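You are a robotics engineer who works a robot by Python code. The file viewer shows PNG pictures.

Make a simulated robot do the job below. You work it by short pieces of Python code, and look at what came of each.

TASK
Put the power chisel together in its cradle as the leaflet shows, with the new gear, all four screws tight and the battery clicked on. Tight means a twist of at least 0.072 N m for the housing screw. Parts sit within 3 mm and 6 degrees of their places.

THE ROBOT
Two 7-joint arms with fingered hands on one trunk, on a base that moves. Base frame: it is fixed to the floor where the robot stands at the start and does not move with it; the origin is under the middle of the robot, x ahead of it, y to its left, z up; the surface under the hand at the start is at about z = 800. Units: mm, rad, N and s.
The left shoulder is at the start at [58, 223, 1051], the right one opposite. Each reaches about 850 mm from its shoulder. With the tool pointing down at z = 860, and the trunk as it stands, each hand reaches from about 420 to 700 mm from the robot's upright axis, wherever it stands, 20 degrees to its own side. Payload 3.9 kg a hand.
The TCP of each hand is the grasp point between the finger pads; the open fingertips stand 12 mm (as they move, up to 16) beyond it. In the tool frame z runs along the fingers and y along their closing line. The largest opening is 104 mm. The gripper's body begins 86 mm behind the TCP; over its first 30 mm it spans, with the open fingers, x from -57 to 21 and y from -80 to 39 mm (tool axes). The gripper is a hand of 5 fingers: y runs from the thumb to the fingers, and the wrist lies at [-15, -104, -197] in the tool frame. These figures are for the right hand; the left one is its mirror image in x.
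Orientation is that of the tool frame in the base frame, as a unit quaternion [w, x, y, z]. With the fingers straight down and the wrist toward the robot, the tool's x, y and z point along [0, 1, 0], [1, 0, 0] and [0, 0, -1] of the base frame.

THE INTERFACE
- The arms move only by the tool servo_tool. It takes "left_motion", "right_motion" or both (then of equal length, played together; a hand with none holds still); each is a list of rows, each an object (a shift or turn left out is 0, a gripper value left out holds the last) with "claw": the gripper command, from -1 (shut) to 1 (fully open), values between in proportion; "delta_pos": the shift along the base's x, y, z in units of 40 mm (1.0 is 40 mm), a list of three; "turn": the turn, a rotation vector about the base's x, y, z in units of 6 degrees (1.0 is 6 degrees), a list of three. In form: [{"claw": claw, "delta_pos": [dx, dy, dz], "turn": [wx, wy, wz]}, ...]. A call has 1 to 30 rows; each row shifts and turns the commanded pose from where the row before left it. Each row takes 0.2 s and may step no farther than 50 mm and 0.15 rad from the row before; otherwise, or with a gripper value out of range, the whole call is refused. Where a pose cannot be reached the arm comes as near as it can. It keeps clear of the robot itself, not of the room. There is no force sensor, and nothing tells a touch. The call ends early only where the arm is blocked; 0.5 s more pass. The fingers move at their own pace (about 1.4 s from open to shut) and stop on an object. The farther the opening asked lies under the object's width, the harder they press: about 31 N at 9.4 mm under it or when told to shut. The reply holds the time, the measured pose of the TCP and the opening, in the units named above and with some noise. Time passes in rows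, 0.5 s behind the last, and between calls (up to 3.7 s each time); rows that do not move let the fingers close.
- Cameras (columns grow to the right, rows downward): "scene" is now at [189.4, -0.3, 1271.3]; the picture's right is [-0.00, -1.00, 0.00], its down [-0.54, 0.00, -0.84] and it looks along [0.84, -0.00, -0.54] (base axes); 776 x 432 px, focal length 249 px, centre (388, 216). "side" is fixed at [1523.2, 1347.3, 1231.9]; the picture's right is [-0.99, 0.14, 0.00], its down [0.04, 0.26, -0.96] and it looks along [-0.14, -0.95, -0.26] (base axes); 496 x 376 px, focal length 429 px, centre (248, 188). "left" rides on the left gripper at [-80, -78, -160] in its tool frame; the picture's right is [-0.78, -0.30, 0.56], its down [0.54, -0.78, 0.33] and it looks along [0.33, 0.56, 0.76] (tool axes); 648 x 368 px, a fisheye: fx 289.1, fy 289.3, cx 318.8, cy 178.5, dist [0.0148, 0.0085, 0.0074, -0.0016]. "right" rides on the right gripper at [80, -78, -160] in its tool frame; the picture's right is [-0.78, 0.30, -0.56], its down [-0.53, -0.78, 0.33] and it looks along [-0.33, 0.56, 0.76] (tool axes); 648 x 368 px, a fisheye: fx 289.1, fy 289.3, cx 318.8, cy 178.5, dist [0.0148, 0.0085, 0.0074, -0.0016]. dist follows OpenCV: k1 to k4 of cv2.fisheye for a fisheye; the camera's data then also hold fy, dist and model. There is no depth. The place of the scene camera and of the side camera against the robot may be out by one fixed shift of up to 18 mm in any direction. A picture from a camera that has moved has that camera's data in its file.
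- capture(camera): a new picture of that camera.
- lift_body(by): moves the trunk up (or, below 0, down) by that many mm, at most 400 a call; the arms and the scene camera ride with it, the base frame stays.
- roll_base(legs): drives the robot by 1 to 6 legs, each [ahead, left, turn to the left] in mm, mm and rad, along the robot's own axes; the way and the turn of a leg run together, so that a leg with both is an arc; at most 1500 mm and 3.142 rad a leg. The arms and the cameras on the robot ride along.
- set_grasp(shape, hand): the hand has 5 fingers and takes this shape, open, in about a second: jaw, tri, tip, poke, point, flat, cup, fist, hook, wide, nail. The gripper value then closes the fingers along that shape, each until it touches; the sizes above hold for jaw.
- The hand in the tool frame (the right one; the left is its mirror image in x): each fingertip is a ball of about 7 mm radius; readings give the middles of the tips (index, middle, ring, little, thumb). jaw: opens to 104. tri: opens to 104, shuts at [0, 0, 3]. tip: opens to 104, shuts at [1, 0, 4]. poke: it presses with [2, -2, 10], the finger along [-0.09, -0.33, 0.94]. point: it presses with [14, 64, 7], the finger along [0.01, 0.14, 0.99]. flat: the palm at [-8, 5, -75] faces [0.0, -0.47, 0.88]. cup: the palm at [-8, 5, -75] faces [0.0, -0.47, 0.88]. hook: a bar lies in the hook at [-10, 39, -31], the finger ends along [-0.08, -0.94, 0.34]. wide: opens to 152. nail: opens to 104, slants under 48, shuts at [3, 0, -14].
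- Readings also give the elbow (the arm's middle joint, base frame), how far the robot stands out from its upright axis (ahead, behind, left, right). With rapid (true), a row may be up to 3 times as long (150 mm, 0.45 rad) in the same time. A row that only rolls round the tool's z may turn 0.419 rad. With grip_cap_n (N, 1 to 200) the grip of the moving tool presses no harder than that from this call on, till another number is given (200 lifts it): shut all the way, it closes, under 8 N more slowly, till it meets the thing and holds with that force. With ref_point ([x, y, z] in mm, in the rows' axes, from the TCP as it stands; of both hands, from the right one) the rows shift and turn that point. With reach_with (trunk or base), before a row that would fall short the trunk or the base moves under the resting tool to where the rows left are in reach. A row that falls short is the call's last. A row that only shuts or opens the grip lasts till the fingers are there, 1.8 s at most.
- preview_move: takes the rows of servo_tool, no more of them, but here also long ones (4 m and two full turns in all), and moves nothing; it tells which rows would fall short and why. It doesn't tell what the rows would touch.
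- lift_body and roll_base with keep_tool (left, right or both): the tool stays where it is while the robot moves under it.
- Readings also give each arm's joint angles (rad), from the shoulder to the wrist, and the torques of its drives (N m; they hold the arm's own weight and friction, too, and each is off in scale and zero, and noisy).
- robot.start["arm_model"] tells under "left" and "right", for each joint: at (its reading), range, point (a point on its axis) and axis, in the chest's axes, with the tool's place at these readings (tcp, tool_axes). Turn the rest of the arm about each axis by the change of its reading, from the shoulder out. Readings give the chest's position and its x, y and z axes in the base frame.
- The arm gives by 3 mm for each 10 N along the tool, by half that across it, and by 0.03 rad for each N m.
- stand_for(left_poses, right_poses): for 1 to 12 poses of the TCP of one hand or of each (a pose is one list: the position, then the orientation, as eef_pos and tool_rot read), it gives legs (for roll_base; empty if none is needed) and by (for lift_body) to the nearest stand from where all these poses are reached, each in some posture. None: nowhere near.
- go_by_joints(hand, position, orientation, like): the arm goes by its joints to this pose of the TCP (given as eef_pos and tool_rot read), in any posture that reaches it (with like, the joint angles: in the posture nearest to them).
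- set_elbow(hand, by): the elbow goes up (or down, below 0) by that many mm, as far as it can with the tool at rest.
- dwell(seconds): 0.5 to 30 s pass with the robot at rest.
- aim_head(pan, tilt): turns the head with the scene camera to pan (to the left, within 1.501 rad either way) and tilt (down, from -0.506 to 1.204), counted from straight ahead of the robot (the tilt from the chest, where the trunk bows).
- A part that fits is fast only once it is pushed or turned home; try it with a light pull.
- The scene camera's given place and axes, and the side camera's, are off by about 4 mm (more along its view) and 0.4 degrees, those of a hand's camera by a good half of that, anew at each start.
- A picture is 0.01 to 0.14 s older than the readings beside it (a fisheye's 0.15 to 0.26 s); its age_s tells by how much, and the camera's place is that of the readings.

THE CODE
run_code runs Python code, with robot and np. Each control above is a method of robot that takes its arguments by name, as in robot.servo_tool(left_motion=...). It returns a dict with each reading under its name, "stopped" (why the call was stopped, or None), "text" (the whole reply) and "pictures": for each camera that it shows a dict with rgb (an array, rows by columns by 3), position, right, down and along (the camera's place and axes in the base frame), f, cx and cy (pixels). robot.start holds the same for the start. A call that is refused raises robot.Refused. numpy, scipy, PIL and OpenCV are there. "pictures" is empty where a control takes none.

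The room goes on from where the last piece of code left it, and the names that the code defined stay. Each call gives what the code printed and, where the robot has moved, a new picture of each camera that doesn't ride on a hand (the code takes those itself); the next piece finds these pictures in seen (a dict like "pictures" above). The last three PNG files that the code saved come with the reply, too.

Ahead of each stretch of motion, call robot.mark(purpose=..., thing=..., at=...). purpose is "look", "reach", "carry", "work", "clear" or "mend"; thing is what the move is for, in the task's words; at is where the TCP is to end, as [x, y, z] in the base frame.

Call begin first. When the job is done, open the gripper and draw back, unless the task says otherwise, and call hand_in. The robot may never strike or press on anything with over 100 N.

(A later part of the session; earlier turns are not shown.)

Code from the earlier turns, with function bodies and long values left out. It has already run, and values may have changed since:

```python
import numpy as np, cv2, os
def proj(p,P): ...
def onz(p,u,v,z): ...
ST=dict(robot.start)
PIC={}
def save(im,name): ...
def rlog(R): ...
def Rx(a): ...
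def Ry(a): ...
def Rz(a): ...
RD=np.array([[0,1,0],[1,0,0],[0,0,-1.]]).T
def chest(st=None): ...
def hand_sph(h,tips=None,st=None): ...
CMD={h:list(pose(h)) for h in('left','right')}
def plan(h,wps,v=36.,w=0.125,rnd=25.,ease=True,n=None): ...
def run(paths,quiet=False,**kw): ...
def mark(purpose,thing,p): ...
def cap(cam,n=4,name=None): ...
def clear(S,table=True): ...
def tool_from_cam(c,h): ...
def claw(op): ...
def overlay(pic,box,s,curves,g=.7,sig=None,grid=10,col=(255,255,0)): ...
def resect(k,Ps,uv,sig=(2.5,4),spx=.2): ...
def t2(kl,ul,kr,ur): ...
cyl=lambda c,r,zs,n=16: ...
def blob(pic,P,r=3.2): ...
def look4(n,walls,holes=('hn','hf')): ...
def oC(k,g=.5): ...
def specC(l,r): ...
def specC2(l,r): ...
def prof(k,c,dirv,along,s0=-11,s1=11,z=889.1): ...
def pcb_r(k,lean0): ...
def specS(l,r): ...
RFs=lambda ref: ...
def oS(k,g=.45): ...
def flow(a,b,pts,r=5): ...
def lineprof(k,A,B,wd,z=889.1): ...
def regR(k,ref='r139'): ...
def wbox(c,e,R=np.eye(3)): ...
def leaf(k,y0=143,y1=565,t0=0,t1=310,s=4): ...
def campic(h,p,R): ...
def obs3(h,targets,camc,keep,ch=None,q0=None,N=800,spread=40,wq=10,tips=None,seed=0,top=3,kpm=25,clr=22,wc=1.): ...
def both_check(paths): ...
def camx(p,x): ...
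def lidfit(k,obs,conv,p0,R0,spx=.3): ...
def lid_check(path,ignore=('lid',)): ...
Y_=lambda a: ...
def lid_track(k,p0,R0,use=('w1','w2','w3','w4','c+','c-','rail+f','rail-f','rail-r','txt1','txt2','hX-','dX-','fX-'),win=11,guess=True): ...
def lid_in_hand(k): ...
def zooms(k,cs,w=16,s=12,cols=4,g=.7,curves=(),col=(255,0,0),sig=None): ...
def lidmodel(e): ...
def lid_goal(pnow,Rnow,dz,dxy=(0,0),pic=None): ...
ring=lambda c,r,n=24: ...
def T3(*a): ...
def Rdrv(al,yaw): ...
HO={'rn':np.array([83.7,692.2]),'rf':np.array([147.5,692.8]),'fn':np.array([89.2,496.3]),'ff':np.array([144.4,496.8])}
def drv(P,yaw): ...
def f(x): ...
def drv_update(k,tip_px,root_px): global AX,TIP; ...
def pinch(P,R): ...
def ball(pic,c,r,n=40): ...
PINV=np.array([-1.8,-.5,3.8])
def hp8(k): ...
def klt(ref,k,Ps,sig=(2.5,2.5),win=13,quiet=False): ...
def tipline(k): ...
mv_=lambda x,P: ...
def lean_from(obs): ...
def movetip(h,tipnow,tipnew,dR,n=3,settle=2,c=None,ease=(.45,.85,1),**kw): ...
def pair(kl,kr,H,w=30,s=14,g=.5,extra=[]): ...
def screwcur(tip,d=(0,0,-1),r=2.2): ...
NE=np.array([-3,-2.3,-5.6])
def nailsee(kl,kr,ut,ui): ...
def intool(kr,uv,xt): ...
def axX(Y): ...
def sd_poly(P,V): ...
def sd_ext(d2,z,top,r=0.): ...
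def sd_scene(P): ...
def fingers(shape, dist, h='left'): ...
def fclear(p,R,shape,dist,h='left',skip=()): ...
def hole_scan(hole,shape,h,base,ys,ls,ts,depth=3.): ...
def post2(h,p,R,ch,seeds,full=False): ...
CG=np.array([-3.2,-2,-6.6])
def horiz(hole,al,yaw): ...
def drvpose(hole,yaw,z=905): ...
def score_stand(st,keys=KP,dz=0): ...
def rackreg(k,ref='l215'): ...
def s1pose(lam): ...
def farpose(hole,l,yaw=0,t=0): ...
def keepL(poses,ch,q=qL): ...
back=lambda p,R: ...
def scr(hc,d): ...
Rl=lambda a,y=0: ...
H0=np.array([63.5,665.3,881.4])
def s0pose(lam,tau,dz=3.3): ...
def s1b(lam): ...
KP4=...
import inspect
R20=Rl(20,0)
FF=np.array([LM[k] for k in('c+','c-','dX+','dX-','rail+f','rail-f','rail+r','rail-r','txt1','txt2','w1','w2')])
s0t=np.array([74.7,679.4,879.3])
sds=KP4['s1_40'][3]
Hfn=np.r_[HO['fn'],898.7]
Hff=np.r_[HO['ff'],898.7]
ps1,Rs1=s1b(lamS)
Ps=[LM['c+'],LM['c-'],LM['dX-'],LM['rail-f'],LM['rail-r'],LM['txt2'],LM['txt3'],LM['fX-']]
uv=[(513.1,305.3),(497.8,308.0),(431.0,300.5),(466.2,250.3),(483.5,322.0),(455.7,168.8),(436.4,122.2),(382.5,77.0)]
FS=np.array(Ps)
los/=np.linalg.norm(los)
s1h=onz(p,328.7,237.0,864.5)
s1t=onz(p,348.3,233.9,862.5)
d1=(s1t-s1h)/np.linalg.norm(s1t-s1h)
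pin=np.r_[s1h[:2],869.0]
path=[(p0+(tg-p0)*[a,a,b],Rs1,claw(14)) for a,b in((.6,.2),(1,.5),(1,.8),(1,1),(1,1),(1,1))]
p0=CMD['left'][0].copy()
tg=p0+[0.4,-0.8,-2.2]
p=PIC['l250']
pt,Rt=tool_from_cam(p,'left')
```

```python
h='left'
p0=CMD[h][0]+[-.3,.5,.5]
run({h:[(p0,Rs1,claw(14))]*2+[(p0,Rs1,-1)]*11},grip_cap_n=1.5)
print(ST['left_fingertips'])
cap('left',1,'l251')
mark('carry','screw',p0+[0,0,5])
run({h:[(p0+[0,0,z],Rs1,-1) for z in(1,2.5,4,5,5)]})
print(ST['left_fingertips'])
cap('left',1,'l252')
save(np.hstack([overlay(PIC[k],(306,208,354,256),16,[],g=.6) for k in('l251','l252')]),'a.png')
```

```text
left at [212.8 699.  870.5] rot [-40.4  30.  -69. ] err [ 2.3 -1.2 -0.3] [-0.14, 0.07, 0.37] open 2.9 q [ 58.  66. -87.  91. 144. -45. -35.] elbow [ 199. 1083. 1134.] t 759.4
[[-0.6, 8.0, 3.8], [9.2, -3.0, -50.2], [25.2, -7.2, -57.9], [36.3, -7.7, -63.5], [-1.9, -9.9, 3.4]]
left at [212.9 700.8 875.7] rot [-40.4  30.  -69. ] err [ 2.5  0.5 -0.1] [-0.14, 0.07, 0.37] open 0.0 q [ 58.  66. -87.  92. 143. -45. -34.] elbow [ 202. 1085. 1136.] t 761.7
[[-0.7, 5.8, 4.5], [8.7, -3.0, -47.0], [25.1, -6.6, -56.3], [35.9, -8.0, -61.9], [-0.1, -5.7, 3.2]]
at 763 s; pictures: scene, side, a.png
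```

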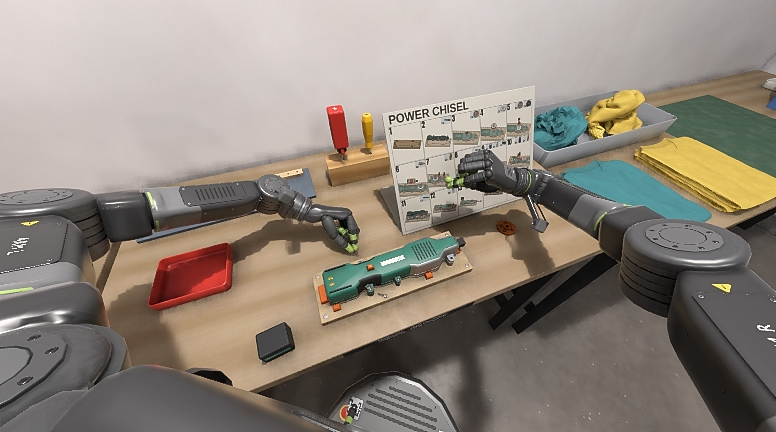

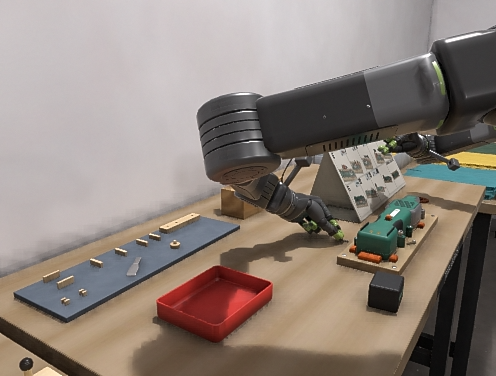

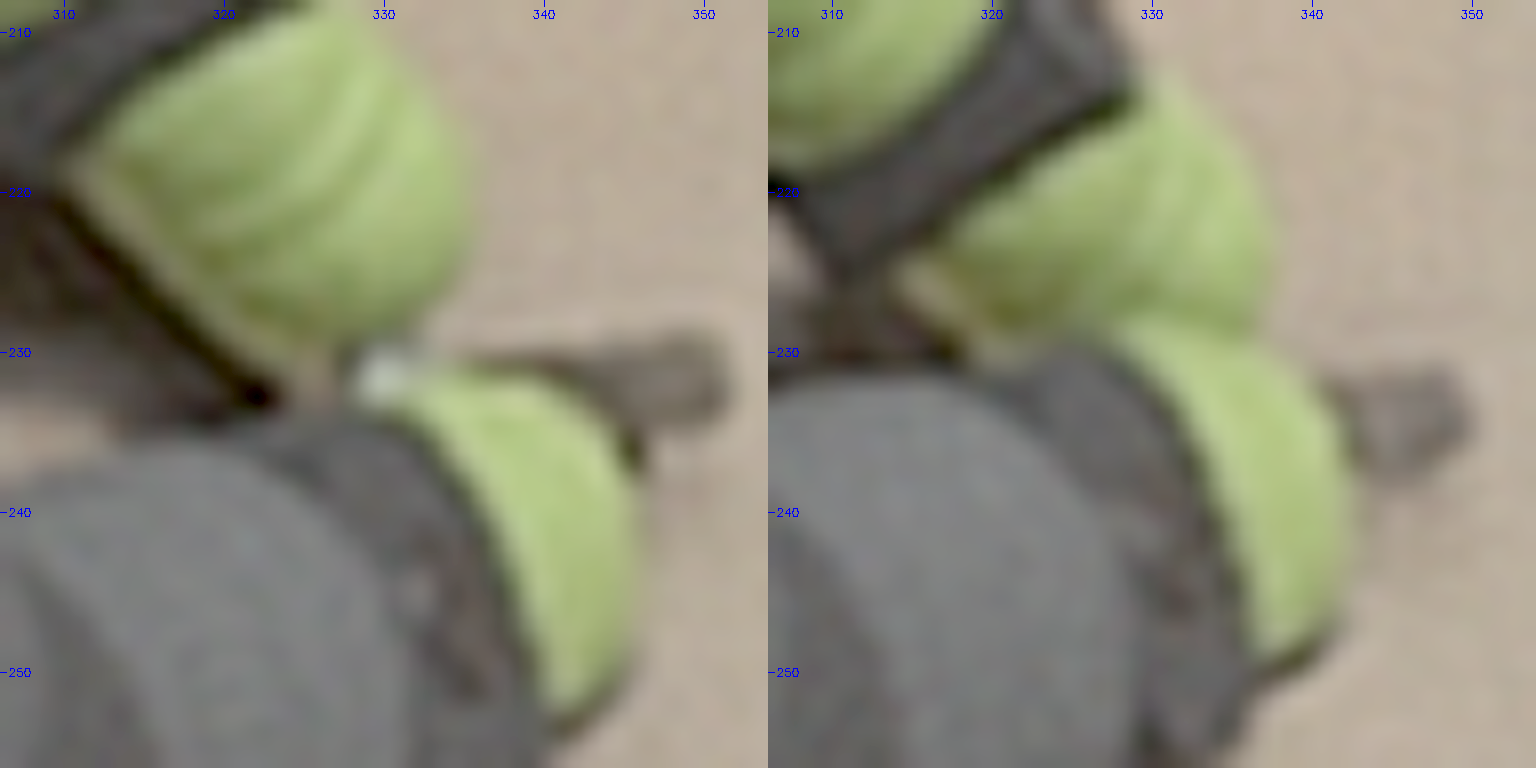

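```python
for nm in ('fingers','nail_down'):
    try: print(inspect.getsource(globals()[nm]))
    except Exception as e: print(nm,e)
S,N=fingers('nail',13,'left')
for s_,n_ in zip(S,N): print(n_,s_.round(1))
d0=(s0t-H0); d0[2]=0; d0/=np.linalg.norm(d0)
for yw in (-38.5,-50,-60):
  for tau in (0,10,20):
    R=Rz(yw)@Ry(-tau)@RD; p=np.r_[(H0+8.5*d0)[:2],877.3]-R@NE
    print(yw,tau,fclear(p,R,'nail',20),fclear(p,R,'nail',13))
```

```text
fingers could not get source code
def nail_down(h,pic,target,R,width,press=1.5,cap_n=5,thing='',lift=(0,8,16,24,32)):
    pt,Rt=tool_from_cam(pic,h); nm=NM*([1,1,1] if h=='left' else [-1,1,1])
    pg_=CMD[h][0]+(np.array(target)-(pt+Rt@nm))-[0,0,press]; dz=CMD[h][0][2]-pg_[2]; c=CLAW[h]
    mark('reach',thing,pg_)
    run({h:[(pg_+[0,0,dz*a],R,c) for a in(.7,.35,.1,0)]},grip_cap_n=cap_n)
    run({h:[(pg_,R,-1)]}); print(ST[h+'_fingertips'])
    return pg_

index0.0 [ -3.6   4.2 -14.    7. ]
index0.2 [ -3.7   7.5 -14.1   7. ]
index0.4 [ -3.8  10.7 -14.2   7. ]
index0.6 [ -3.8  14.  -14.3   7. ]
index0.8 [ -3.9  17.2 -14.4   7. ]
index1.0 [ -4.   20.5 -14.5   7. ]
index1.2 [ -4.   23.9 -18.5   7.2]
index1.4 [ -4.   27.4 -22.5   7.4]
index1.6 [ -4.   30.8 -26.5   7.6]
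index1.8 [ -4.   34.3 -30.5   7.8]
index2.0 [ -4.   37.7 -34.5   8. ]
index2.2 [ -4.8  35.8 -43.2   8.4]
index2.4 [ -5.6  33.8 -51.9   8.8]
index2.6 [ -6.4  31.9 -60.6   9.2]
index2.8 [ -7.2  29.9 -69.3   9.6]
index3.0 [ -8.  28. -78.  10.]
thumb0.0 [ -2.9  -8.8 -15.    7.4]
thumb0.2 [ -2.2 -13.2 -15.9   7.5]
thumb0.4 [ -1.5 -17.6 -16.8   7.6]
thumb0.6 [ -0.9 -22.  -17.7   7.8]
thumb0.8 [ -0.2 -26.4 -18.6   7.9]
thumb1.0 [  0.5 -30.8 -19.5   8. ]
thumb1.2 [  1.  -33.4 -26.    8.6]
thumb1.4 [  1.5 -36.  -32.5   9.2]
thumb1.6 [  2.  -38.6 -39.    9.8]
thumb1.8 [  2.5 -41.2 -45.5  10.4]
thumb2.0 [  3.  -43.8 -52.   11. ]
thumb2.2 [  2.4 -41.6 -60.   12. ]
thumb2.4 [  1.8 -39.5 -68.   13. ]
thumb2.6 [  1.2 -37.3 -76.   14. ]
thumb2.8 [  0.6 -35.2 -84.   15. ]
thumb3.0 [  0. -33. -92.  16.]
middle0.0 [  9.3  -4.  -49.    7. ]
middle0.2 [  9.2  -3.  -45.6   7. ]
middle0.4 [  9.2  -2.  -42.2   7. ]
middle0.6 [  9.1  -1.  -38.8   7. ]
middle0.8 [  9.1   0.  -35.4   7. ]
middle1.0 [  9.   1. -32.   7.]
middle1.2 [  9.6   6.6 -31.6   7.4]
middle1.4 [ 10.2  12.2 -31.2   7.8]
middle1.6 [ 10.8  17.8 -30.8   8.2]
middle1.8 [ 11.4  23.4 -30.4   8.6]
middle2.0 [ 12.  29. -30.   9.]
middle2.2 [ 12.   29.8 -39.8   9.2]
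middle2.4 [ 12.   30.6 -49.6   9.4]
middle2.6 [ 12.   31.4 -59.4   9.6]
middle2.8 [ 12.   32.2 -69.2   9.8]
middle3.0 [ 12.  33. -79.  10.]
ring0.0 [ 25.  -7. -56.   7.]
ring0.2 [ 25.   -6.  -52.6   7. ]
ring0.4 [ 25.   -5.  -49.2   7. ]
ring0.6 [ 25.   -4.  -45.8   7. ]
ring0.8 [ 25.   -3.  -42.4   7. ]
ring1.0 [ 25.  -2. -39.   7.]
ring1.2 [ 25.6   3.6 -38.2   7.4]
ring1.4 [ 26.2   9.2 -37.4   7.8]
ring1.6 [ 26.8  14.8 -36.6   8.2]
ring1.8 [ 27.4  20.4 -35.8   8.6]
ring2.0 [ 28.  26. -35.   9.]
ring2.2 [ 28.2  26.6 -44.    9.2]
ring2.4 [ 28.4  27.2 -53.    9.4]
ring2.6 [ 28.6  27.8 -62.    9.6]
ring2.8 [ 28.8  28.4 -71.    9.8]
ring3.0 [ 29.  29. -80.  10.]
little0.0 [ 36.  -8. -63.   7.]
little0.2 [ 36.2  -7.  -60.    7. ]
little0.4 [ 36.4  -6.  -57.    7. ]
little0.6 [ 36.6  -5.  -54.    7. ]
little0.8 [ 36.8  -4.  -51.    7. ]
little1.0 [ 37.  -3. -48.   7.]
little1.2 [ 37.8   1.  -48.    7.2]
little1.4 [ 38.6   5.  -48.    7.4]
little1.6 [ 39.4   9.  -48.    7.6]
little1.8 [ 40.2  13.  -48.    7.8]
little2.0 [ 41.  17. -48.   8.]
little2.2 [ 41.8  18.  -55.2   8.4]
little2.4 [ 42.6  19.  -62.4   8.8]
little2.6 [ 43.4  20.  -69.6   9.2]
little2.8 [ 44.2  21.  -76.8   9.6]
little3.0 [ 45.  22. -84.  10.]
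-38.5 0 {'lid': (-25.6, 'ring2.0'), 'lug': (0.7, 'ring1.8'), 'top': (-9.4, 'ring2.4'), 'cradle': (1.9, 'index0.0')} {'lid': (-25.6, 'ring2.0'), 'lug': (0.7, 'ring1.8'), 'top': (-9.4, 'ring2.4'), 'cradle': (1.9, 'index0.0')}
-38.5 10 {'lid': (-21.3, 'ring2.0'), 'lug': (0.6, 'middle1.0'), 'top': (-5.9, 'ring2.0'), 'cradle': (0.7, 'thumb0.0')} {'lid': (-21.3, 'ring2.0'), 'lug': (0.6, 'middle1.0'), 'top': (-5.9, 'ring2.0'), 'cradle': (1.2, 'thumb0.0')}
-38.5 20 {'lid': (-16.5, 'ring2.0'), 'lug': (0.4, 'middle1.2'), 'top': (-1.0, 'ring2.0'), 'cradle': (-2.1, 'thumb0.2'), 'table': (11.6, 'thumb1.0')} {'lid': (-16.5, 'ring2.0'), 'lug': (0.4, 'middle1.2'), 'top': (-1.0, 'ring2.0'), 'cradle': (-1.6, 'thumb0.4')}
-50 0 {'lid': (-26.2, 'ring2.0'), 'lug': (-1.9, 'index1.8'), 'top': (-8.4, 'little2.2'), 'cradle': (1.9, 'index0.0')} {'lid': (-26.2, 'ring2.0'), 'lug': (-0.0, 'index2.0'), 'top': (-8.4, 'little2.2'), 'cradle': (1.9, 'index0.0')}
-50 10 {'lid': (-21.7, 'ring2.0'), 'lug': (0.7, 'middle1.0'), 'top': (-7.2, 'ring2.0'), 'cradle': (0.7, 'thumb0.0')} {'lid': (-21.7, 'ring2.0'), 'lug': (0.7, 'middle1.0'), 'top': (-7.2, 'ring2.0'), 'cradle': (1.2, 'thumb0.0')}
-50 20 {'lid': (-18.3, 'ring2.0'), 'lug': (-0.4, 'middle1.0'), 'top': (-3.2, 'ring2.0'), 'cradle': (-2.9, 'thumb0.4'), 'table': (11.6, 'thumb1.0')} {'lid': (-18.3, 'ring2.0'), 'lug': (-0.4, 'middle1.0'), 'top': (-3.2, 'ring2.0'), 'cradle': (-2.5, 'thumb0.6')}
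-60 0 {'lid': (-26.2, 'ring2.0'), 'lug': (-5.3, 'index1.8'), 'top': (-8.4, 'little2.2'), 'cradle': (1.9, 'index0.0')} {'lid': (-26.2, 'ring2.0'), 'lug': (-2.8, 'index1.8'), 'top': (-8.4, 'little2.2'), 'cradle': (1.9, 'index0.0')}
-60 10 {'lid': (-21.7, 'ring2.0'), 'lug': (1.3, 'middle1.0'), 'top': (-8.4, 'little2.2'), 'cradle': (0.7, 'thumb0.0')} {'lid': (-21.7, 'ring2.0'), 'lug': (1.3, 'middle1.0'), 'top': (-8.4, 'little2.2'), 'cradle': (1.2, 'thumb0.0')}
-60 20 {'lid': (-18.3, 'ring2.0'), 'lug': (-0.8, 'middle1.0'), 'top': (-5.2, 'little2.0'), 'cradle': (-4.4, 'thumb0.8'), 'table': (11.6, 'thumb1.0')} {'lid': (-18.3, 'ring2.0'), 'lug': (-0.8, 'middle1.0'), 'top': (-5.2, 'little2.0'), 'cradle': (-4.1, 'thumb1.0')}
at 763 s; pictures: none, as the robot has not moved
```

```python
import itertools
def s0nail(yw,lam,tau,h='left',s=8.5):
    sg=np.array([1 if h=='left' else -1,1,1])
    R=Rz(yw)@Ry(-tau)@Rx(lam)@RD
    low=min((R@np.array([x,0,0]))[2] for x in(-4.7,4.7))
    return np.r_[(H0+s*d0)[:2],877.2-low]-R@(NE*sg),R
for h_ in('left','right'):
  res=[]
  for yw,lam,tau in itertools.product((-25,-38.5,-50,-60,-70),(0,10,20,30,40,50),(0,8,16,24)):
    p_,R_=s0nail(yw,lam,tau,h_); c=fclear(p_,R_,'nail',19,h_); m=min(c.values())
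    res.append((m[0],yw,lam,tau,m[1],min(c,key=c.get)))
  for lam in (0,10,20,30,40,50): print(h_,sorted([r for r in res if r[2]==lam],reverse=True)[:4])
```

```text
left [(-11.0, -25, 0, 24, 'index2.0', 'lid'), (-14.4, -38.5, 0, 24, 'ring2.0', 'lid'), (-15.2, -25, 0, 16, 'index1.8', 'lid'), (-16.9, -50, 0, 24, 'ring2.0', 'lid')]
left [(-9.4, -38.5, 10, 24, 'ring2.0', 'lid'), (-10.2, -25, 10, 24, 'index2.0', 'lid'), (-11.3, -50, 10, 24, 'ring2.0', 'lid'), (-12.1, -60, 10, 24, 'ring2.0', 'lid')]
left [(-5.5, -50, 20, 24, 'ring2.0', 'lid'), (-5.9, -38.5, 20, 24, 'middle2.0', 'lid'), (-6.9, -60, 20, 24, 'ring2.0', 'lid'), (-7.6, -70, 20, 24, 'ring2.0', 'lid')]
left [(-1.6, -50, 30, 24, 'thumb0.2', 'cradle'), (-2.4, -60, 30, 24, 'thumb0.4', 'cradle'), (-2.6, -38.5, 30, 24, 'middle2.0', 'lid'), (-3.9, -70, 30, 16, 'ring2.0', 'lid')]
left [(0.2, -60, 40, 16, 'thumb0.2', 'cradle'), (-0.1, -70, 40, 16, 'thumb0.4', 'cradle'), (-0.1, -70, 40, 8, 'ring2.0', 'lid'), (-0.3, -50, 40, 16, 'index1.6', 'lug')]
left [(1.9, -70, 50, 0, 'index0.0', 'cradle'), (1.3, -70, 50, 8, 'thumb0.0', 'cradle'), (-0.2, -60, 50, 16, 'thumb0.0', 'cradle'), (-0.5, -70, 50, 16, 'thumb0.2', 'cradle')]
right [(-1.7, -70, 0, 8, 'index2.0', 'lid'), (-2.3, -70, 0, 16, 'thumb0.8', 'cradle'), (-4.4, -60, 0, 24, 'thumb0.4', 'cradle'), (-5.1, -60, 0, 16, 'index2.0', 'lid')]
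right [(-0.5, -70, 10, 8, 'index1.6', 'lug'), (-1.0, -60, 10, 16, 'thumb0.4', 'cradle'), (-1.6, -70, 10, 16, 'thumb0.6', 'cradle'), (-2.7, -50, 10, 24, 'thumb0.2', 'cradle')]
right [(0.3, -70, 20, 8, 'index1.6', 'lug'), (-0.5, -60, 20, 16, 'thumb0.4', 'cradle'), (-1.1, -60, 20, 8, 'index1.6', 'lug'), (-1.3, -70, 20, 16, 'thumb0.6', 'cradle')]
right [(1.4, -70, 30, 8, 'index1.6', 'lug'), (0.0, -50, 30, 16, 'thumb0.2', 'cradle'), (-0.4, -60, 30, 16, 'thumb0.2', 'cradle'), (-1.2, -70, 30, 16, 'thumb0.4', 'cradle')]
right [(1.2, -70, 40, 8, 'thumb0.4', 'cradle'), (1.0, -70, 40, 0, 'index1.6', 'lug'), (-0.0, -50, 40, 16, 'thumb0.2', 'cradle'), (-0.6, -60, 40, 16, 'thumb0.2', 'cradle')]
right [(0.6, -70, 50, 8, 'thumb0.2', 'cradle'), (0.2, -70, 50, 0, 'middle2.0', 'cradle'), (-1.0, -60, 50, 16, 'thumb0.2', 'cradle'), (-1.3, -60, 50, 8, 'index1.6', 'lug')]
at 763 s; pictures: none, as the robot has not moved
```

```python
def tipat(hole,z,l,y=0,t=0): R=Rz(y)@Ry(l)@Rx(t)@Rdrv(0,0); return np.r_[HO[hole],z]-R@PINV,R
for hole,z,ls in (('fn',905.3,(-10,-5,0,5)),('ff',911,(0,5,10,15,20,25)),('rf',905.3,(10,15,20,25))):
  for l in ls:
    best=sorted([(min(fclear(*tipat(hole,z,l,y,t),'tip',26).values()),y,t) for y in(-16,-8,0,8,16) for t in(-10,0,10)],reverse=True)[:3]
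    print(hole,l,best)
def hor(hole,l,yaw,z=907.5): R=Rl(l,yaw); return np.r_[HO[hole],z]-R@CG,R
for hole,ls in(('rf',(70,75,80,85)),('fn',(-70,-80,-85,-90))):
  for l in ls:
    for yaw in(-10,0,10,20):
        p_,R_=hor(hole,l,yaw); S=hand_sph('left'); S=np.c_[p_+S[:,:3]@R_.T,S[:,3]]
        print(hole,l,yaw,fclear(p_,R_,'nail',13),{k:v for k,v in clear(S[20:]).items() if v[0]<25},round(post2('left',p_,R_,chest(),sds if hole=='rf' else KP4['fnH'][3])[0]))
```

```text
fn -10 [((0.1, 'index0.0'), 16, 0), ((-0.0, 'thumb0.6'), 0, 10), ((-0.1, 'thumb0.8'), 8, 0)]
fn -5 [((-0.1, 'index0.0'), 8, 10), ((-0.5, 'index1.0'), 16, 0), ((-0.9, 'thumb1.0'), 16, -10)]
fn 0 [((-0.8, 'thumb0.6'), 8, 10), ((-1.8, 'index1.2'), 16, 0), ((-2.4, 'thumb0.6'), 0, 10)]
fn 5 [((-2.1, 'thumb0.6'), 8, 10), ((-3.2, 'index1.2'), 16, 0), ((-3.6, 'thumb0.6'), 0, 10)]
ff 0 [((0.2, 'thumb0.4'), -8, 0), ((-0.2, 'index1.2'), -8, 10), ((-0.6, 'thumb0.4'), 0, 10)]
ff 5 [((1.0, 'thumb0.4'), -8, 0), ((0.9, 'index1.2'), -8, 10), ((0.2, 'index0.6'), -16, -10)]
ff 10 [((1.6, 'thumb0.0'), -8, 10), ((1.1, 'thumb0.0'), -8, 0), ((1.0, 'index0.0'), -16, -10)]
ff 15 [((1.8, 'index0.0'), -8, 10), ((1.2, 'thumb0.0'), -8, 0), ((1.1, 'index0.0'), -16, -10)]
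ff 20 [((1.6, 'index0.0'), -8, 10), ((1.3, 'index0.0'), -16, -10), ((1.2, 'thumb0.0'), -8, 0)]
ff 25 [((1.5, 'index0.0'), -16, -10), ((1.4, 'index0.0'), -8, 10), ((1.3, 'thumb0.0'), -8, 0)]
rf 10 [((0.5, 'index1.2'), 0, 0), ((0.2, 'thumb0.8'), 8, 0), ((0.0, 'index0.0'), 8, 10)]
rf 15 [((1.4, 'thumb0.0'), 0, 0), ((1.0, 'thumb0.0'), 8, 0), ((0.0, 'index0.0'), 8, 10)]
rf 20 [((1.4, 'thumb0.0'), 0, 0), ((1.0, 'thumb0.0'), 8, 0), ((0.1, 'index0.0'), 16, 10)]
rf 25 [((1.4, 'thumb0.0'), 0, 0), ((1.1, 'thumb0.0'), 8, 0), ((0.6, 'index1.0'), -8, 0)]
rf 70 -10 {'lid': (1.3, 'index1.0'), 'lug': (4.4, 'thumb0.0'), 'cradle': (3.4, 'ring2.0')} {} 29
rf 70 0 {'lid': (5.4, 'index1.0'), 'lug': (4.4, 'thumb0.0'), 'top': (11.9, 'thumb1.0'), 'cradle': (6.5, 'ring2.0')} {} 32
rf 70 10 {'lid': (0.8, 'thumb1.0'), 'lug': (4.4, 'thumb0.0'), 'top': (6.4, 'thumb1.0'), 'cradle': (9.8, 'ring2.0')} {} 29
rf 70 20 {'lid': (-4.7, 'thumb1.0'), 'lug': (4.4, 'thumb0.0'), 'top': (0.9, 'thumb1.0'), 'cradle': (11.7, 'ring1.4')} {} 26
rf 75 -10 {'lid': (1.5, 'index1.0'), 'lug': (3.7, 'thumb0.0'), 'cradle': (-0.3, 'ring2.0'), 'table': (7.5, 'little2.0')} {'table': (24.0, 0)} 26
rf 75 0 {'lid': (5.7, 'index1.0'), 'lug': (3.7, 'thumb0.0'), 'cradle': (3.0, 'ring2.0'), 'table': (7.5, 'little2.0')} {'table': (24.0, 0)} 25
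rf 75 10 {'lid': (0.8, 'thumb1.0'), 'lug': (3.7, 'thumb0.0'), 'top': (6.4, 'thumb1.0'), 'cradle': (6.5, 'ring2.0'), 'table': (7.5, 'little2.0')} {'table': (24.0, 0)} 22
rf 75 20 {'lid': (-4.6, 'thumb1.0'), 'lug': (3.7, 'thumb0.0'), 'top': (0.9, 'thumb1.0'), 'cradle': (8.3, 'ring1.2'), 'table': (7.5, 'little2.0')} {'table': (24.0, 0)} 17
rf 80 -10 {'lid': (1.8, 'index1.0'), 'lug': (3.0, 'thumb0.0'), 'cradle': (-3.9, 'ring2.0'), 'table': (3.2, 'little2.0')} {'table': (11.0, 4)} 14
rf 80 0 {'lid': (5.9, 'index1.0'), 'lug': (3.0, 'thumb0.0'), 'top': (11.9, 'thumb1.0'), 'cradle': (-0.5, 'ring2.0'), 'table': (3.2, 'little2.0')} {'table': (11.0, 4)} 13
rf 80 10 {'lid': (0.7, 'thumb1.0'), 'lug': (3.0, 'thumb0.0'), 'top': (6.4, 'thumb1.0'), 'cradle': (3.3, 'ring2.0'), 'table': (3.2, 'little2.0')} {'table': (11.0, 4)} 12
rf 80 20 {'lid': (-4.7, 'thumb1.0'), 'lug': (3.0, 'thumb0.0'), 'top': (0.9, 'thumb1.0'), 'cradle': (4.8, 'ring1.0'), 'table': (3.2, 'little2.0')} {'table': (11.0, 4)} 8
rf 85 -10 {'lid': (1.9, 'index1.0'), 'lug': (2.4, 'thumb0.0'), 'cradle': (-6.9, 'ring2.0'), 'table': (-3.8, 'little3.0')} {'table': (-6.0, 4)} 0
rf 85 0 {'lid': (5.8, 'thumb1.0'), 'lug': (2.4, 'thumb0.0'), 'top': (11.7, 'thumb1.0'), 'cradle': (-4.0, 'ring2.0'), 'table': (-3.8, 'little3.0')} {'table': (-6.0, 4)} 0
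rf 85 10 {'lid': (0.6, 'thumb1.0'), 'lug': (2.4, 'thumb0.0'), 'top': (6.2, 'thumb1.0'), 'cradle': (0.1, 'ring2.0'), 'table': (-3.8, 'little3.0')} {'table': (-6.0, 4)} -1
rf 85 20 {'lid': (-4.9, 'thumb1.0'), 'lug': (2.4, 'thumb0.0'), 'top': (0.7, 'thumb1.0'), 'cradle': (1.2, 'ring1.0'), 'table': (-3.8, 'little3.0')} {'table': (-6.0, 4)} -2
fn -70 -10 {'lid': (-6.0, 'thumb1.0'), 'lug': (4.1, 'index0.0')} {} 20
fn -70 0 {'lid': (-0.9, 'thumb1.0'), 'lug': (4.1, 'index0.0')} {} 12
fn -70 10 {'lid': (4.4, 'thumb1.0'), 'lug': (4.1, 'index0.0')} {} 7
fn -70 20 {'lid': (3.8, 'index1.0'), 'lug': (4.1, 'index0.0'), 'top': (11.5, 'index1.0')} {} 4
fn -80 -10 {'lid': (-5.1, 'thumb1.0'), 'lug': (2.9, 'index0.0')} {} 14
fn -80 0 {'lid': (0.1, 'thumb1.0'), 'lug': (2.9, 'index0.0')} {} 7
fn -80 10 {'lid': (5.5, 'thumb1.0'), 'lug': (2.9, 'index0.0')} {} 2
fn -80 20 {'lid': (4.0, 'index1.0'), 'lug': (2.9, 'index0.0'), 'top': (11.7, 'index1.0')} {} -10
fn -85 -10 {'lid': (-4.8, 'thumb1.0'), 'lug': (2.3, 'index0.0')} {} 12
fn -85 0 {'lid': (0.5, 'thumb1.0'), 'lug': (2.3, 'index0.0')} {} 6
fn -85 10 {'lid': (5.9, 'thumb1.0'), 'lug': (2.3, 'index0.0')} {} -10
fn -85 20 {'lid': (4.0, 'index1.0'), 'lug': (2.3, 'index0.0'), 'top': (11.7, 'index1.0')} {} -9
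fn -90 -10 {'lid': (-4.5, 'thumb1.0'), 'lug': (1.6, 'index0.0')} {} 8
fn -90 0 {'lid': (0.8, 'thumb1.0'), 'lug': (1.6, 'index0.0')} {} 3
fn -90 10 {'lid': (6.3, 'thumb1.0'), 'lug': (1.6, 'index0.0')} {} -15
fn -90 20 {'lid': (4.0, 'index1.0'), 'lug': (1.6, 'index0.0'), 'top': (11.7, 'index1.0')} {} -9
at 763 s; pictures: none, as the robot has not moved
```

```python
top,res_=t2('l246',(350.6,239.7),'r246',(61.8,196.8)); print(top,res_)
hrf=top-[0,0,1.65]
h='left'
OFF=np.array([2.0,-2.3,-1.7])   # camera-derived tool minus command at this lug
pg=hrf+[0,0,.5]-R20@PINV-OFF; print(pg)
c0=CMD[h][0]
wps=[(c0+[3,0,22],Rs1,claw(12),14),(pg+[28,0,22],R20,claw(12),24),(pg+[3,2,13],R20,claw(12),12)]
path=plan(h,wps,w=.12); path+=[path[-1]]*3
for p_,R_,c_ in path: print(p_.round(),fclear(p_+OFF,R_,'tip',26))
both_check({h:path})
```

```text
[146.7 692.9 906.6] [array([-0.1,  0.1]), array([-0. , -0.2])]
[147.7 694.7 910.1]
[211. 700. 881.] {'table': (10.3, 'index0.0')}
[212. 700. 892.] {}
[208. 699. 902.] {}
[200. 698. 910.] {}
[192. 697. 917.] {}
[184. 696. 925.] {}
[175. 695. 930.] {}
[165. 696. 928.] {}
[155. 696. 925.] {'lid': (6.7, 'thumb0.0')}
[151. 697. 923.] {'lid': (3.3, 'thumb0.0')}
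[151. 697. 923.] {'lid': (3.3, 'thumb0.0')}
[151. 697. 923.] {'lid': (3.3, 'thumb0.0')}
[151. 697. 923.] {'lid': (3.3, 'thumb0.0')}
gap [220, 216, 207, 196, 187, 179, 175, 175, 176, 177, 177, 177, 177]
left 13 rows; ik err 0.0 q [ 76.  70. -95. 119. 102. -41.  -9.] {'cradle': (19.0, 0, 4), 'works': (-8.0, 0, 9), 'btn': (17.0, 0, 9), 'table': (10.0, 0, 0)}
at 763 s; pictures: none, as the robot has not moved
```

```python
mark('reach','screw',pg)
run({h:path},grip_cap_n=40)
cap('left',3,'l253'); klt('l237','l253',FF)
p=PIC['l253']; pt,Rt=tool_from_cam(p,'left'); print(pt-CMD[h][0],pt+Rt@PINV,ST['left_fingertips'])
save(overlay(p,(312,214,360,262),18,[ring(hrf+[0,0,1.65],4.3,24),(pt+Rt@PINV)[None]],g=.6,col=(255,0,0)),'a.png')
```

```text
left at [151.6 696.3 923. ] rot [-16.2  15.7 -88.9] err [ 0.9 -0.4 -0.1] [-0.29, 0.37, 0.13] open 12.0 q [ 77.  70. -96. 120. 103. -40.  -9.] elbow [ 205. 1095. 1180.] t 765.9
klt l253 11 of 12 med 0.09 [-0.2 -1.  -1.3  0.1  0.2  4. ] sd [0.4 0.3 0.3]
[ 1.4 -1.9 -2.4] [149.1 695.3 917.8] [[-1.1, 12.2, 4.3], [8.7, -3.0, -47.0], [24.1, -6.5, -55.9], [36.9, -7.2, -61.9], [0.1, -14.3, 2.6]]
at 768 s; pictures: scene, side, a.png
```

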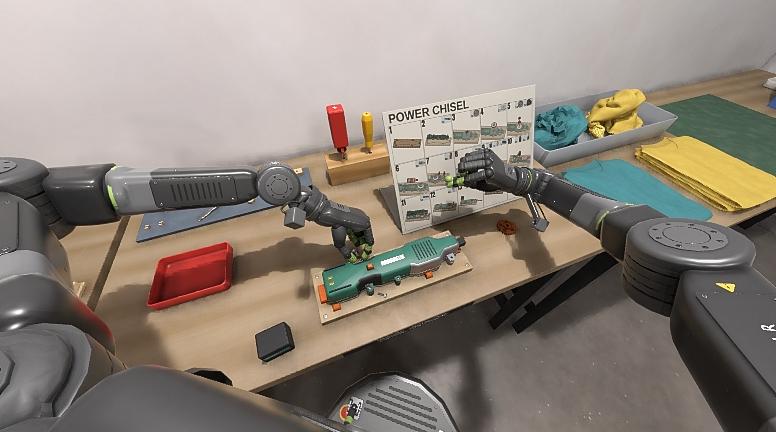

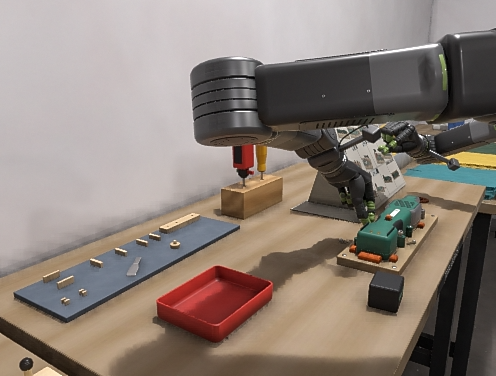

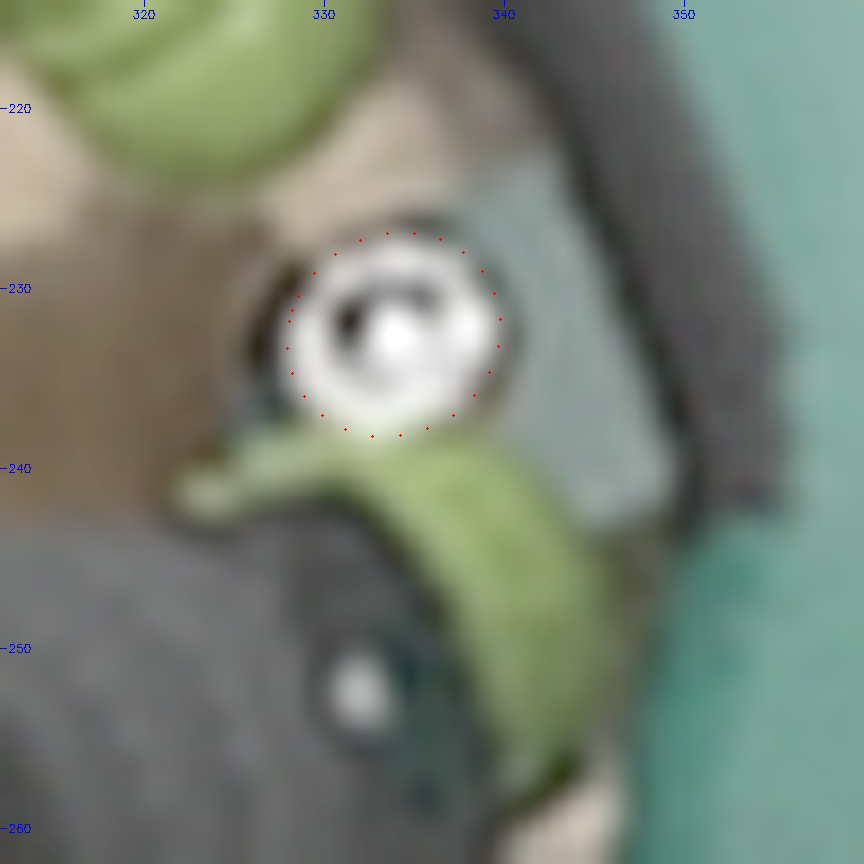

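```python
p0=CMD[h][0].copy(); tg=p0+[-1.8,-2.3,-12.4]
run({h:[(p0+(tg-p0)*[a,a,b],R20,claw(12)) for a,b in((.6,.15),(1,.4),(1,.7),(1,.92),(1,1),(1,1),(1,1))]})
cap('left',3,'l254'); klt('l253','l254',FF)
p=PIC['l254']; pt,Rt=tool_from_cam(p,'left'); print(pt-CMD[h][0],pt+Rt@PINV,ST['left_fingertips'])
save(overlay(p,(305,208,353,256),18,[ring(hrf+[0,0,1.65],4.3,24),(pt+Rt@PINV)[None]],g=.6,col=(255,0,0)),'a.png')
```

```text
left at [149.8 693.8 910.8] rot [-16.1  15.3 -89. ] err [ 0.9 -0.6  0.1] [-0.54, 0.03, 0.06] open 12.0 q [  79.   69. -100.  119.  102.  -38.   -9.] elbow [ 210. 1089. 1177.] t 771.3
klt l254 12 of 12 med 0.08 [-0.9 -1.6 -2.1  0.3 -0.7  4.5] sd [0.4 0.3 0.3]
[ 1.7 -2.7 -1.4] [147.6 692.2 906.3] [[-1.1, 12.2, 4.3], [8.7, -3.0, -47.0], [24.1, -6.5, -55.9], [36.9, -7.2, -61.9], [0.1, -14.3, 2.6]]
at 773 s; pictures: scene, side, a.png
```

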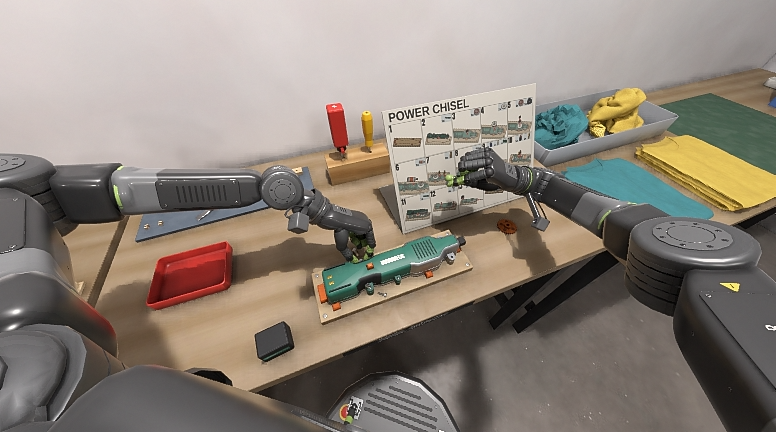

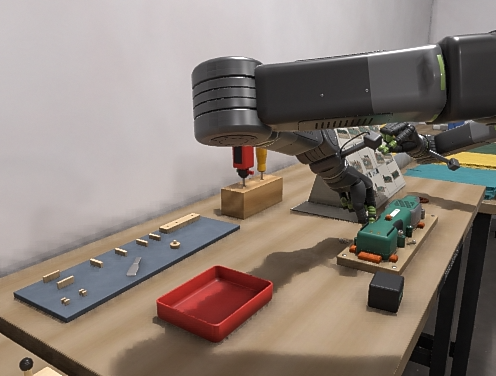

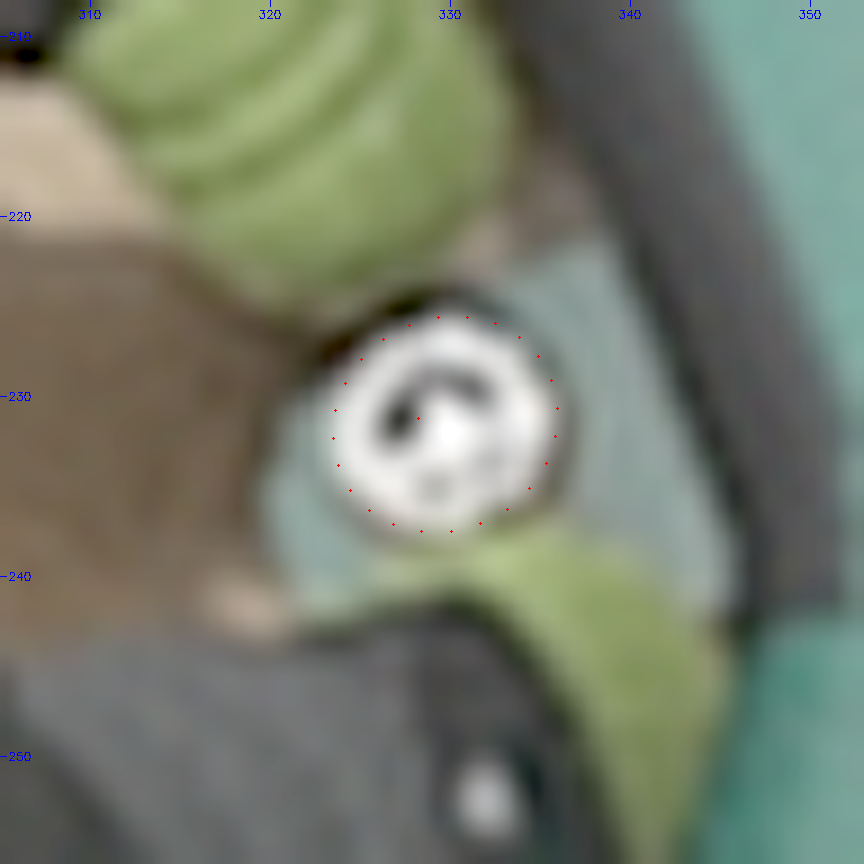

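```python
p0=CMD[h][0]+[-.7,.6,-1.3]
run({h:[(p0,R20,claw(12))]*3+[(p0,R20,-1)]*10},grip_cap_n=1.5)
print(ST['left_fingertips'])
cap('left',1,'l255')
mark('carry','screw',p0+[0,0,6])
run({h:[(p0+[0,0,z],R20,-1) for z in(1.5,3.5,6,6)]})
print(ST['left_fingertips'])
cap('left',1,'l256')
for k in('l255','l256'):
    klt('l254',k,FF); pt,Rt=tool_from_cam(PIC[k],'left'); print(pt+Rt@PINV)
save(np.hstack([overlay(PIC[k],(305,208,353,256),16,[],g=.6) for k in('l255','l256')]),'a.png')
```

```text
left at [149.1 695.4 909.7] rot [-16.1  15.3 -89. ] err [0.9 0.4 0.3] [-0.54, 0.03, 0.06] open 5.8 q [  79.   69. -100.  120.  102.  -38.   -9.] elbow [ 207. 1088. 1180.] t 778.3
[[-1.0, 9.9, 4.1], [8.6, -2.9, -50.0], [24.1, -6.7, -56.7], [35.7, -8.7, -64.1], [0.1, -11.7, 3.6]]
left at [149.  693.7 916.5] rot [-16.1  15.3 -89. ] err [ 0.8 -1.3  1.1] [-0.54, 0.03, 0.06] open 5.2 q [ 79.  70. -99. 120. 102. -38.  -9.] elbow [ 210. 1091. 1182.] t 780.2
[[-1.0, 9.2, 4.5], [8.6, -2.9, -50.0], [24.1, -6.7, -56.7], [35.7, -8.7, -64.1], [-0.3, -8.9, 2.8]]
klt l255 12 of 12 med 0.07 [ 0.5  0.8 -1.3 -0.6  1.   4.6] sd [0.4 0.4 0.2]
[146.3 693.2 905.1]
klt l256 12 of 12 med 0.04 [-1.  -0.4 -1.4 -1.7  0.6  3.9] sd [0.4 0.4 0.3]
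[146.5 692.6 911.4]
at 781 s; pictures: scene, side, a.png
```

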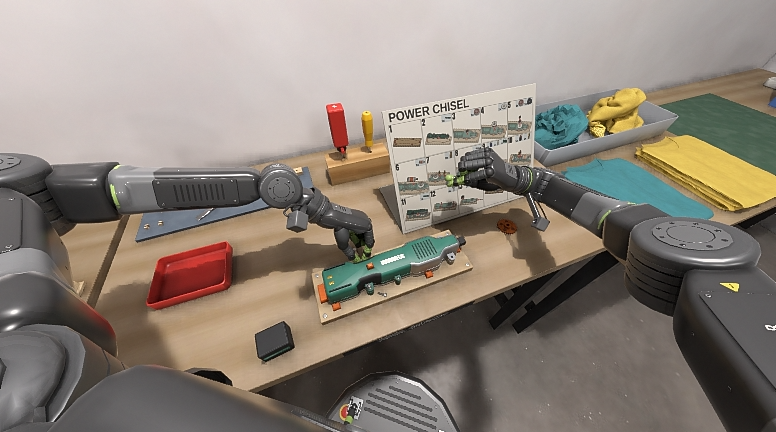

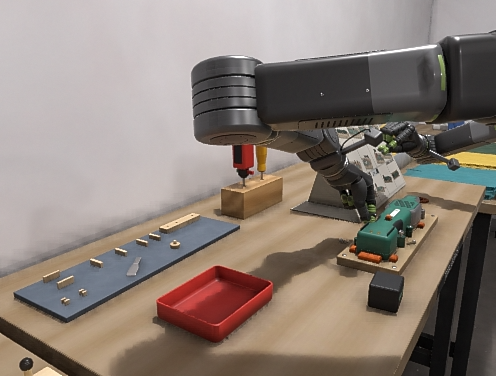

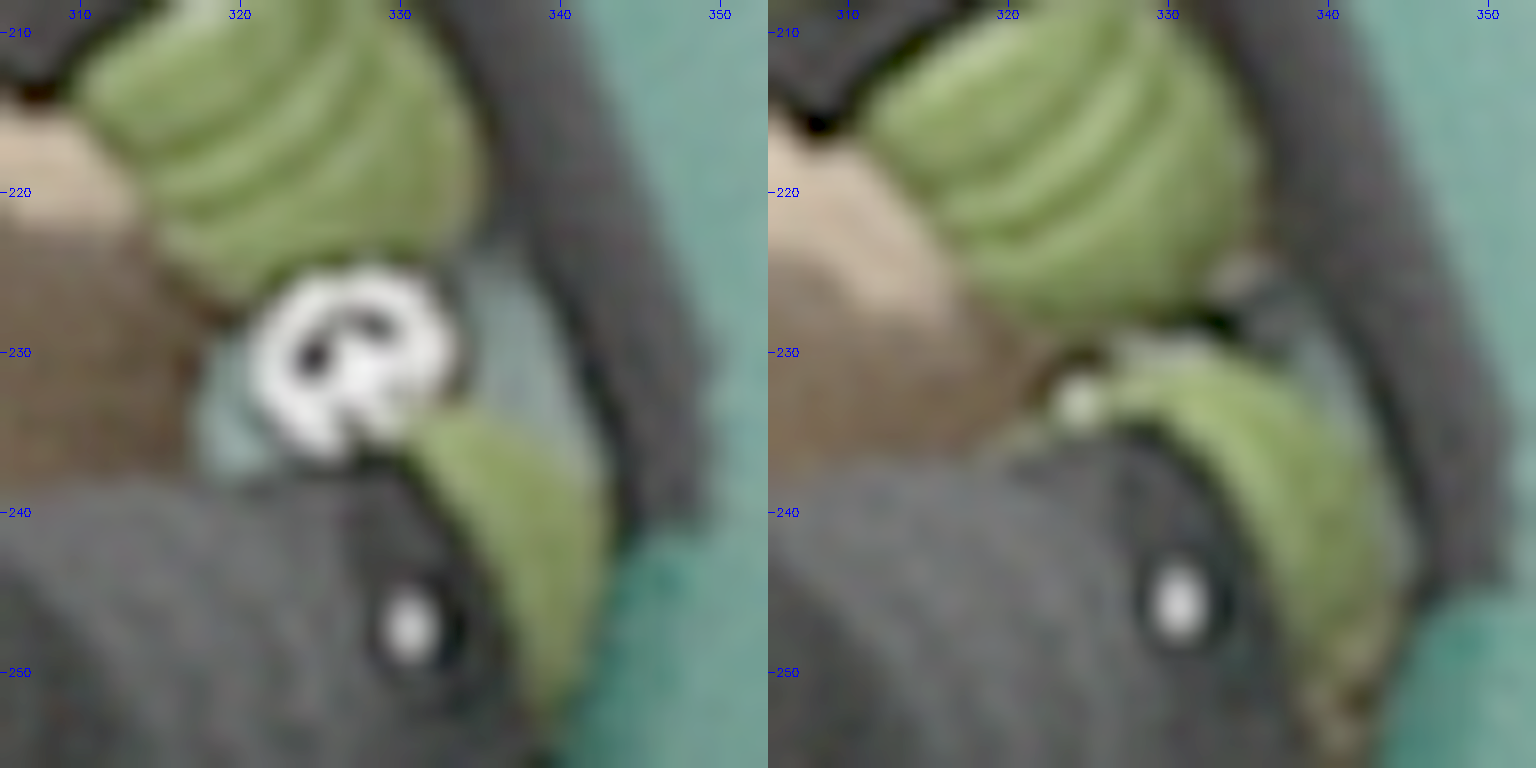

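```python
p1=CMD[h][0].copy()
mark('clear','screw',p1+[0,0,4])
run({h:[(p1+[0,0,1],R20,claw(12)),(p1+[.5,1,3],R20,claw(12)),(p1+[1,2,5],R20,claw(12)),(p1+[1,2,5],R20,claw(12))]},grip_cap_n=40)
cap('left',3,'l257'); klt('l253','l257',FF)
ims=[]
for k in('l246','l253','l254','l255','l257'):
    c=proj(PIC[k],top[None])[0]
    ims.append(overlay(PIC[k],(int(c[0])-10,int(c[1])-10,int(c[0])+10,int(c[1])+10),16,[ring(top,4.3,24),top[None]],g=1.6,col=(255,0,0)))
save(np.hstack(ims),'a.png')
```

```text
left at [150.5 694.8 920.5] rot [-16.1  15.3 -89. ] err [ 1.3 -2.2  0.1] [-0.54, 0.03, 0.06] open 12.2 q [ 80.  70. -99. 120. 103. -39.  -9.] elbow [ 206. 1094. 1185.] t 783.0
klt l257 12 of 12 med 0.06 [ 0.5 -0.1 -2.2  0.5  0.3  2.5] sd [0.4 0.3 0.3]
at 785 s; pictures: scene, side, a.png
```

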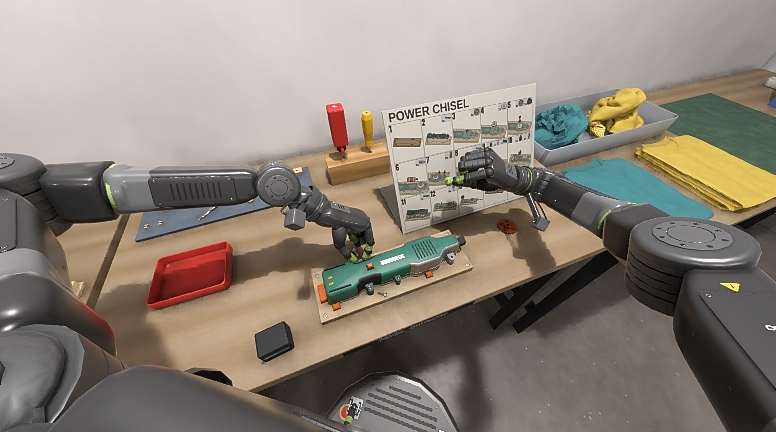

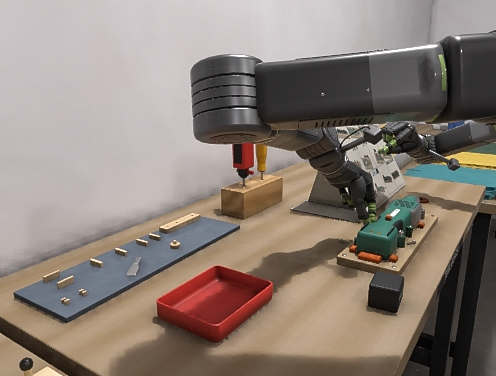

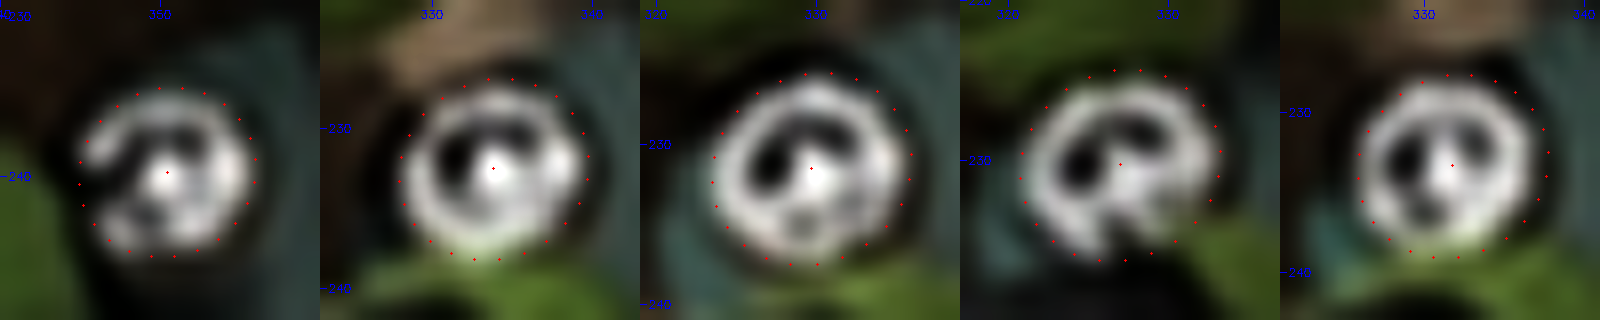

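```python
p=PIC['l257']; pt,Rt=tool_from_cam(p,'left'); print(pt-CMD[h][0],pt+Rt@PINV)
hc=onz(p,331.3,233.3,906.6); print(hc)
p1=CMD[h][0].copy(); tg=p1+(np.r_[hc[:2],907.2]-(pt+Rt@PINV))+[0,0,-.7]; print(tg)
mark('mend','screw',tg)
run({h:[(p1+(tg-p1)*[a,a,b],R20,claw(12)) for a,b in((.7,.3),(1,.7),(1,1),(1,1),(1,1))]})
cap('left',2,'l258'); klt('l254','l258',FF)
p=PIC['l258']; pt,Rt=tool_from_cam(p,'left'); print(pt-CMD[h][0],pt+Rt@PINV,ST['left_fingertips'])
save(overlay(p,(305,208,353,256),18,[ring(hc,4.3,24),(pt+Rt@PINV)[None]],g=.6,col=(255,0,0)),'a.png')
```

```text
[ 1.4 -3.  -1.5] [147.7 694.5 916. ]
[147.  692.7 906.6]
[148.6 695.2 911. ]
left at [149.9 694.6 911.2] rot [-16.1  15.3 -89. ] err [ 1.3 -0.6  0.2] [-0.54, 0.03, 0.06] open 12.2 q [ 78.  70. -99. 119. 102. -38. -10.] elbow [ 209. 1090. 1180.] t 786.6
klt l258 12 of 12 med 0.08 [ 0.6 -0.2 -2.  -0.2  0.8  3.1] sd [0.4 0.3 0.3]
[ 1.9 -2.2 -2.2] [147.5 693.5 905.8] [[-0.4, 12.9, 4.7], [8.8, -4.1, -46.9], [24.2, -7.0, -55.4], [35.7, -8.4, -61.6], [0.5, -14.1, 3.2]]
at 788 s; pictures: scene, side, a.png
```

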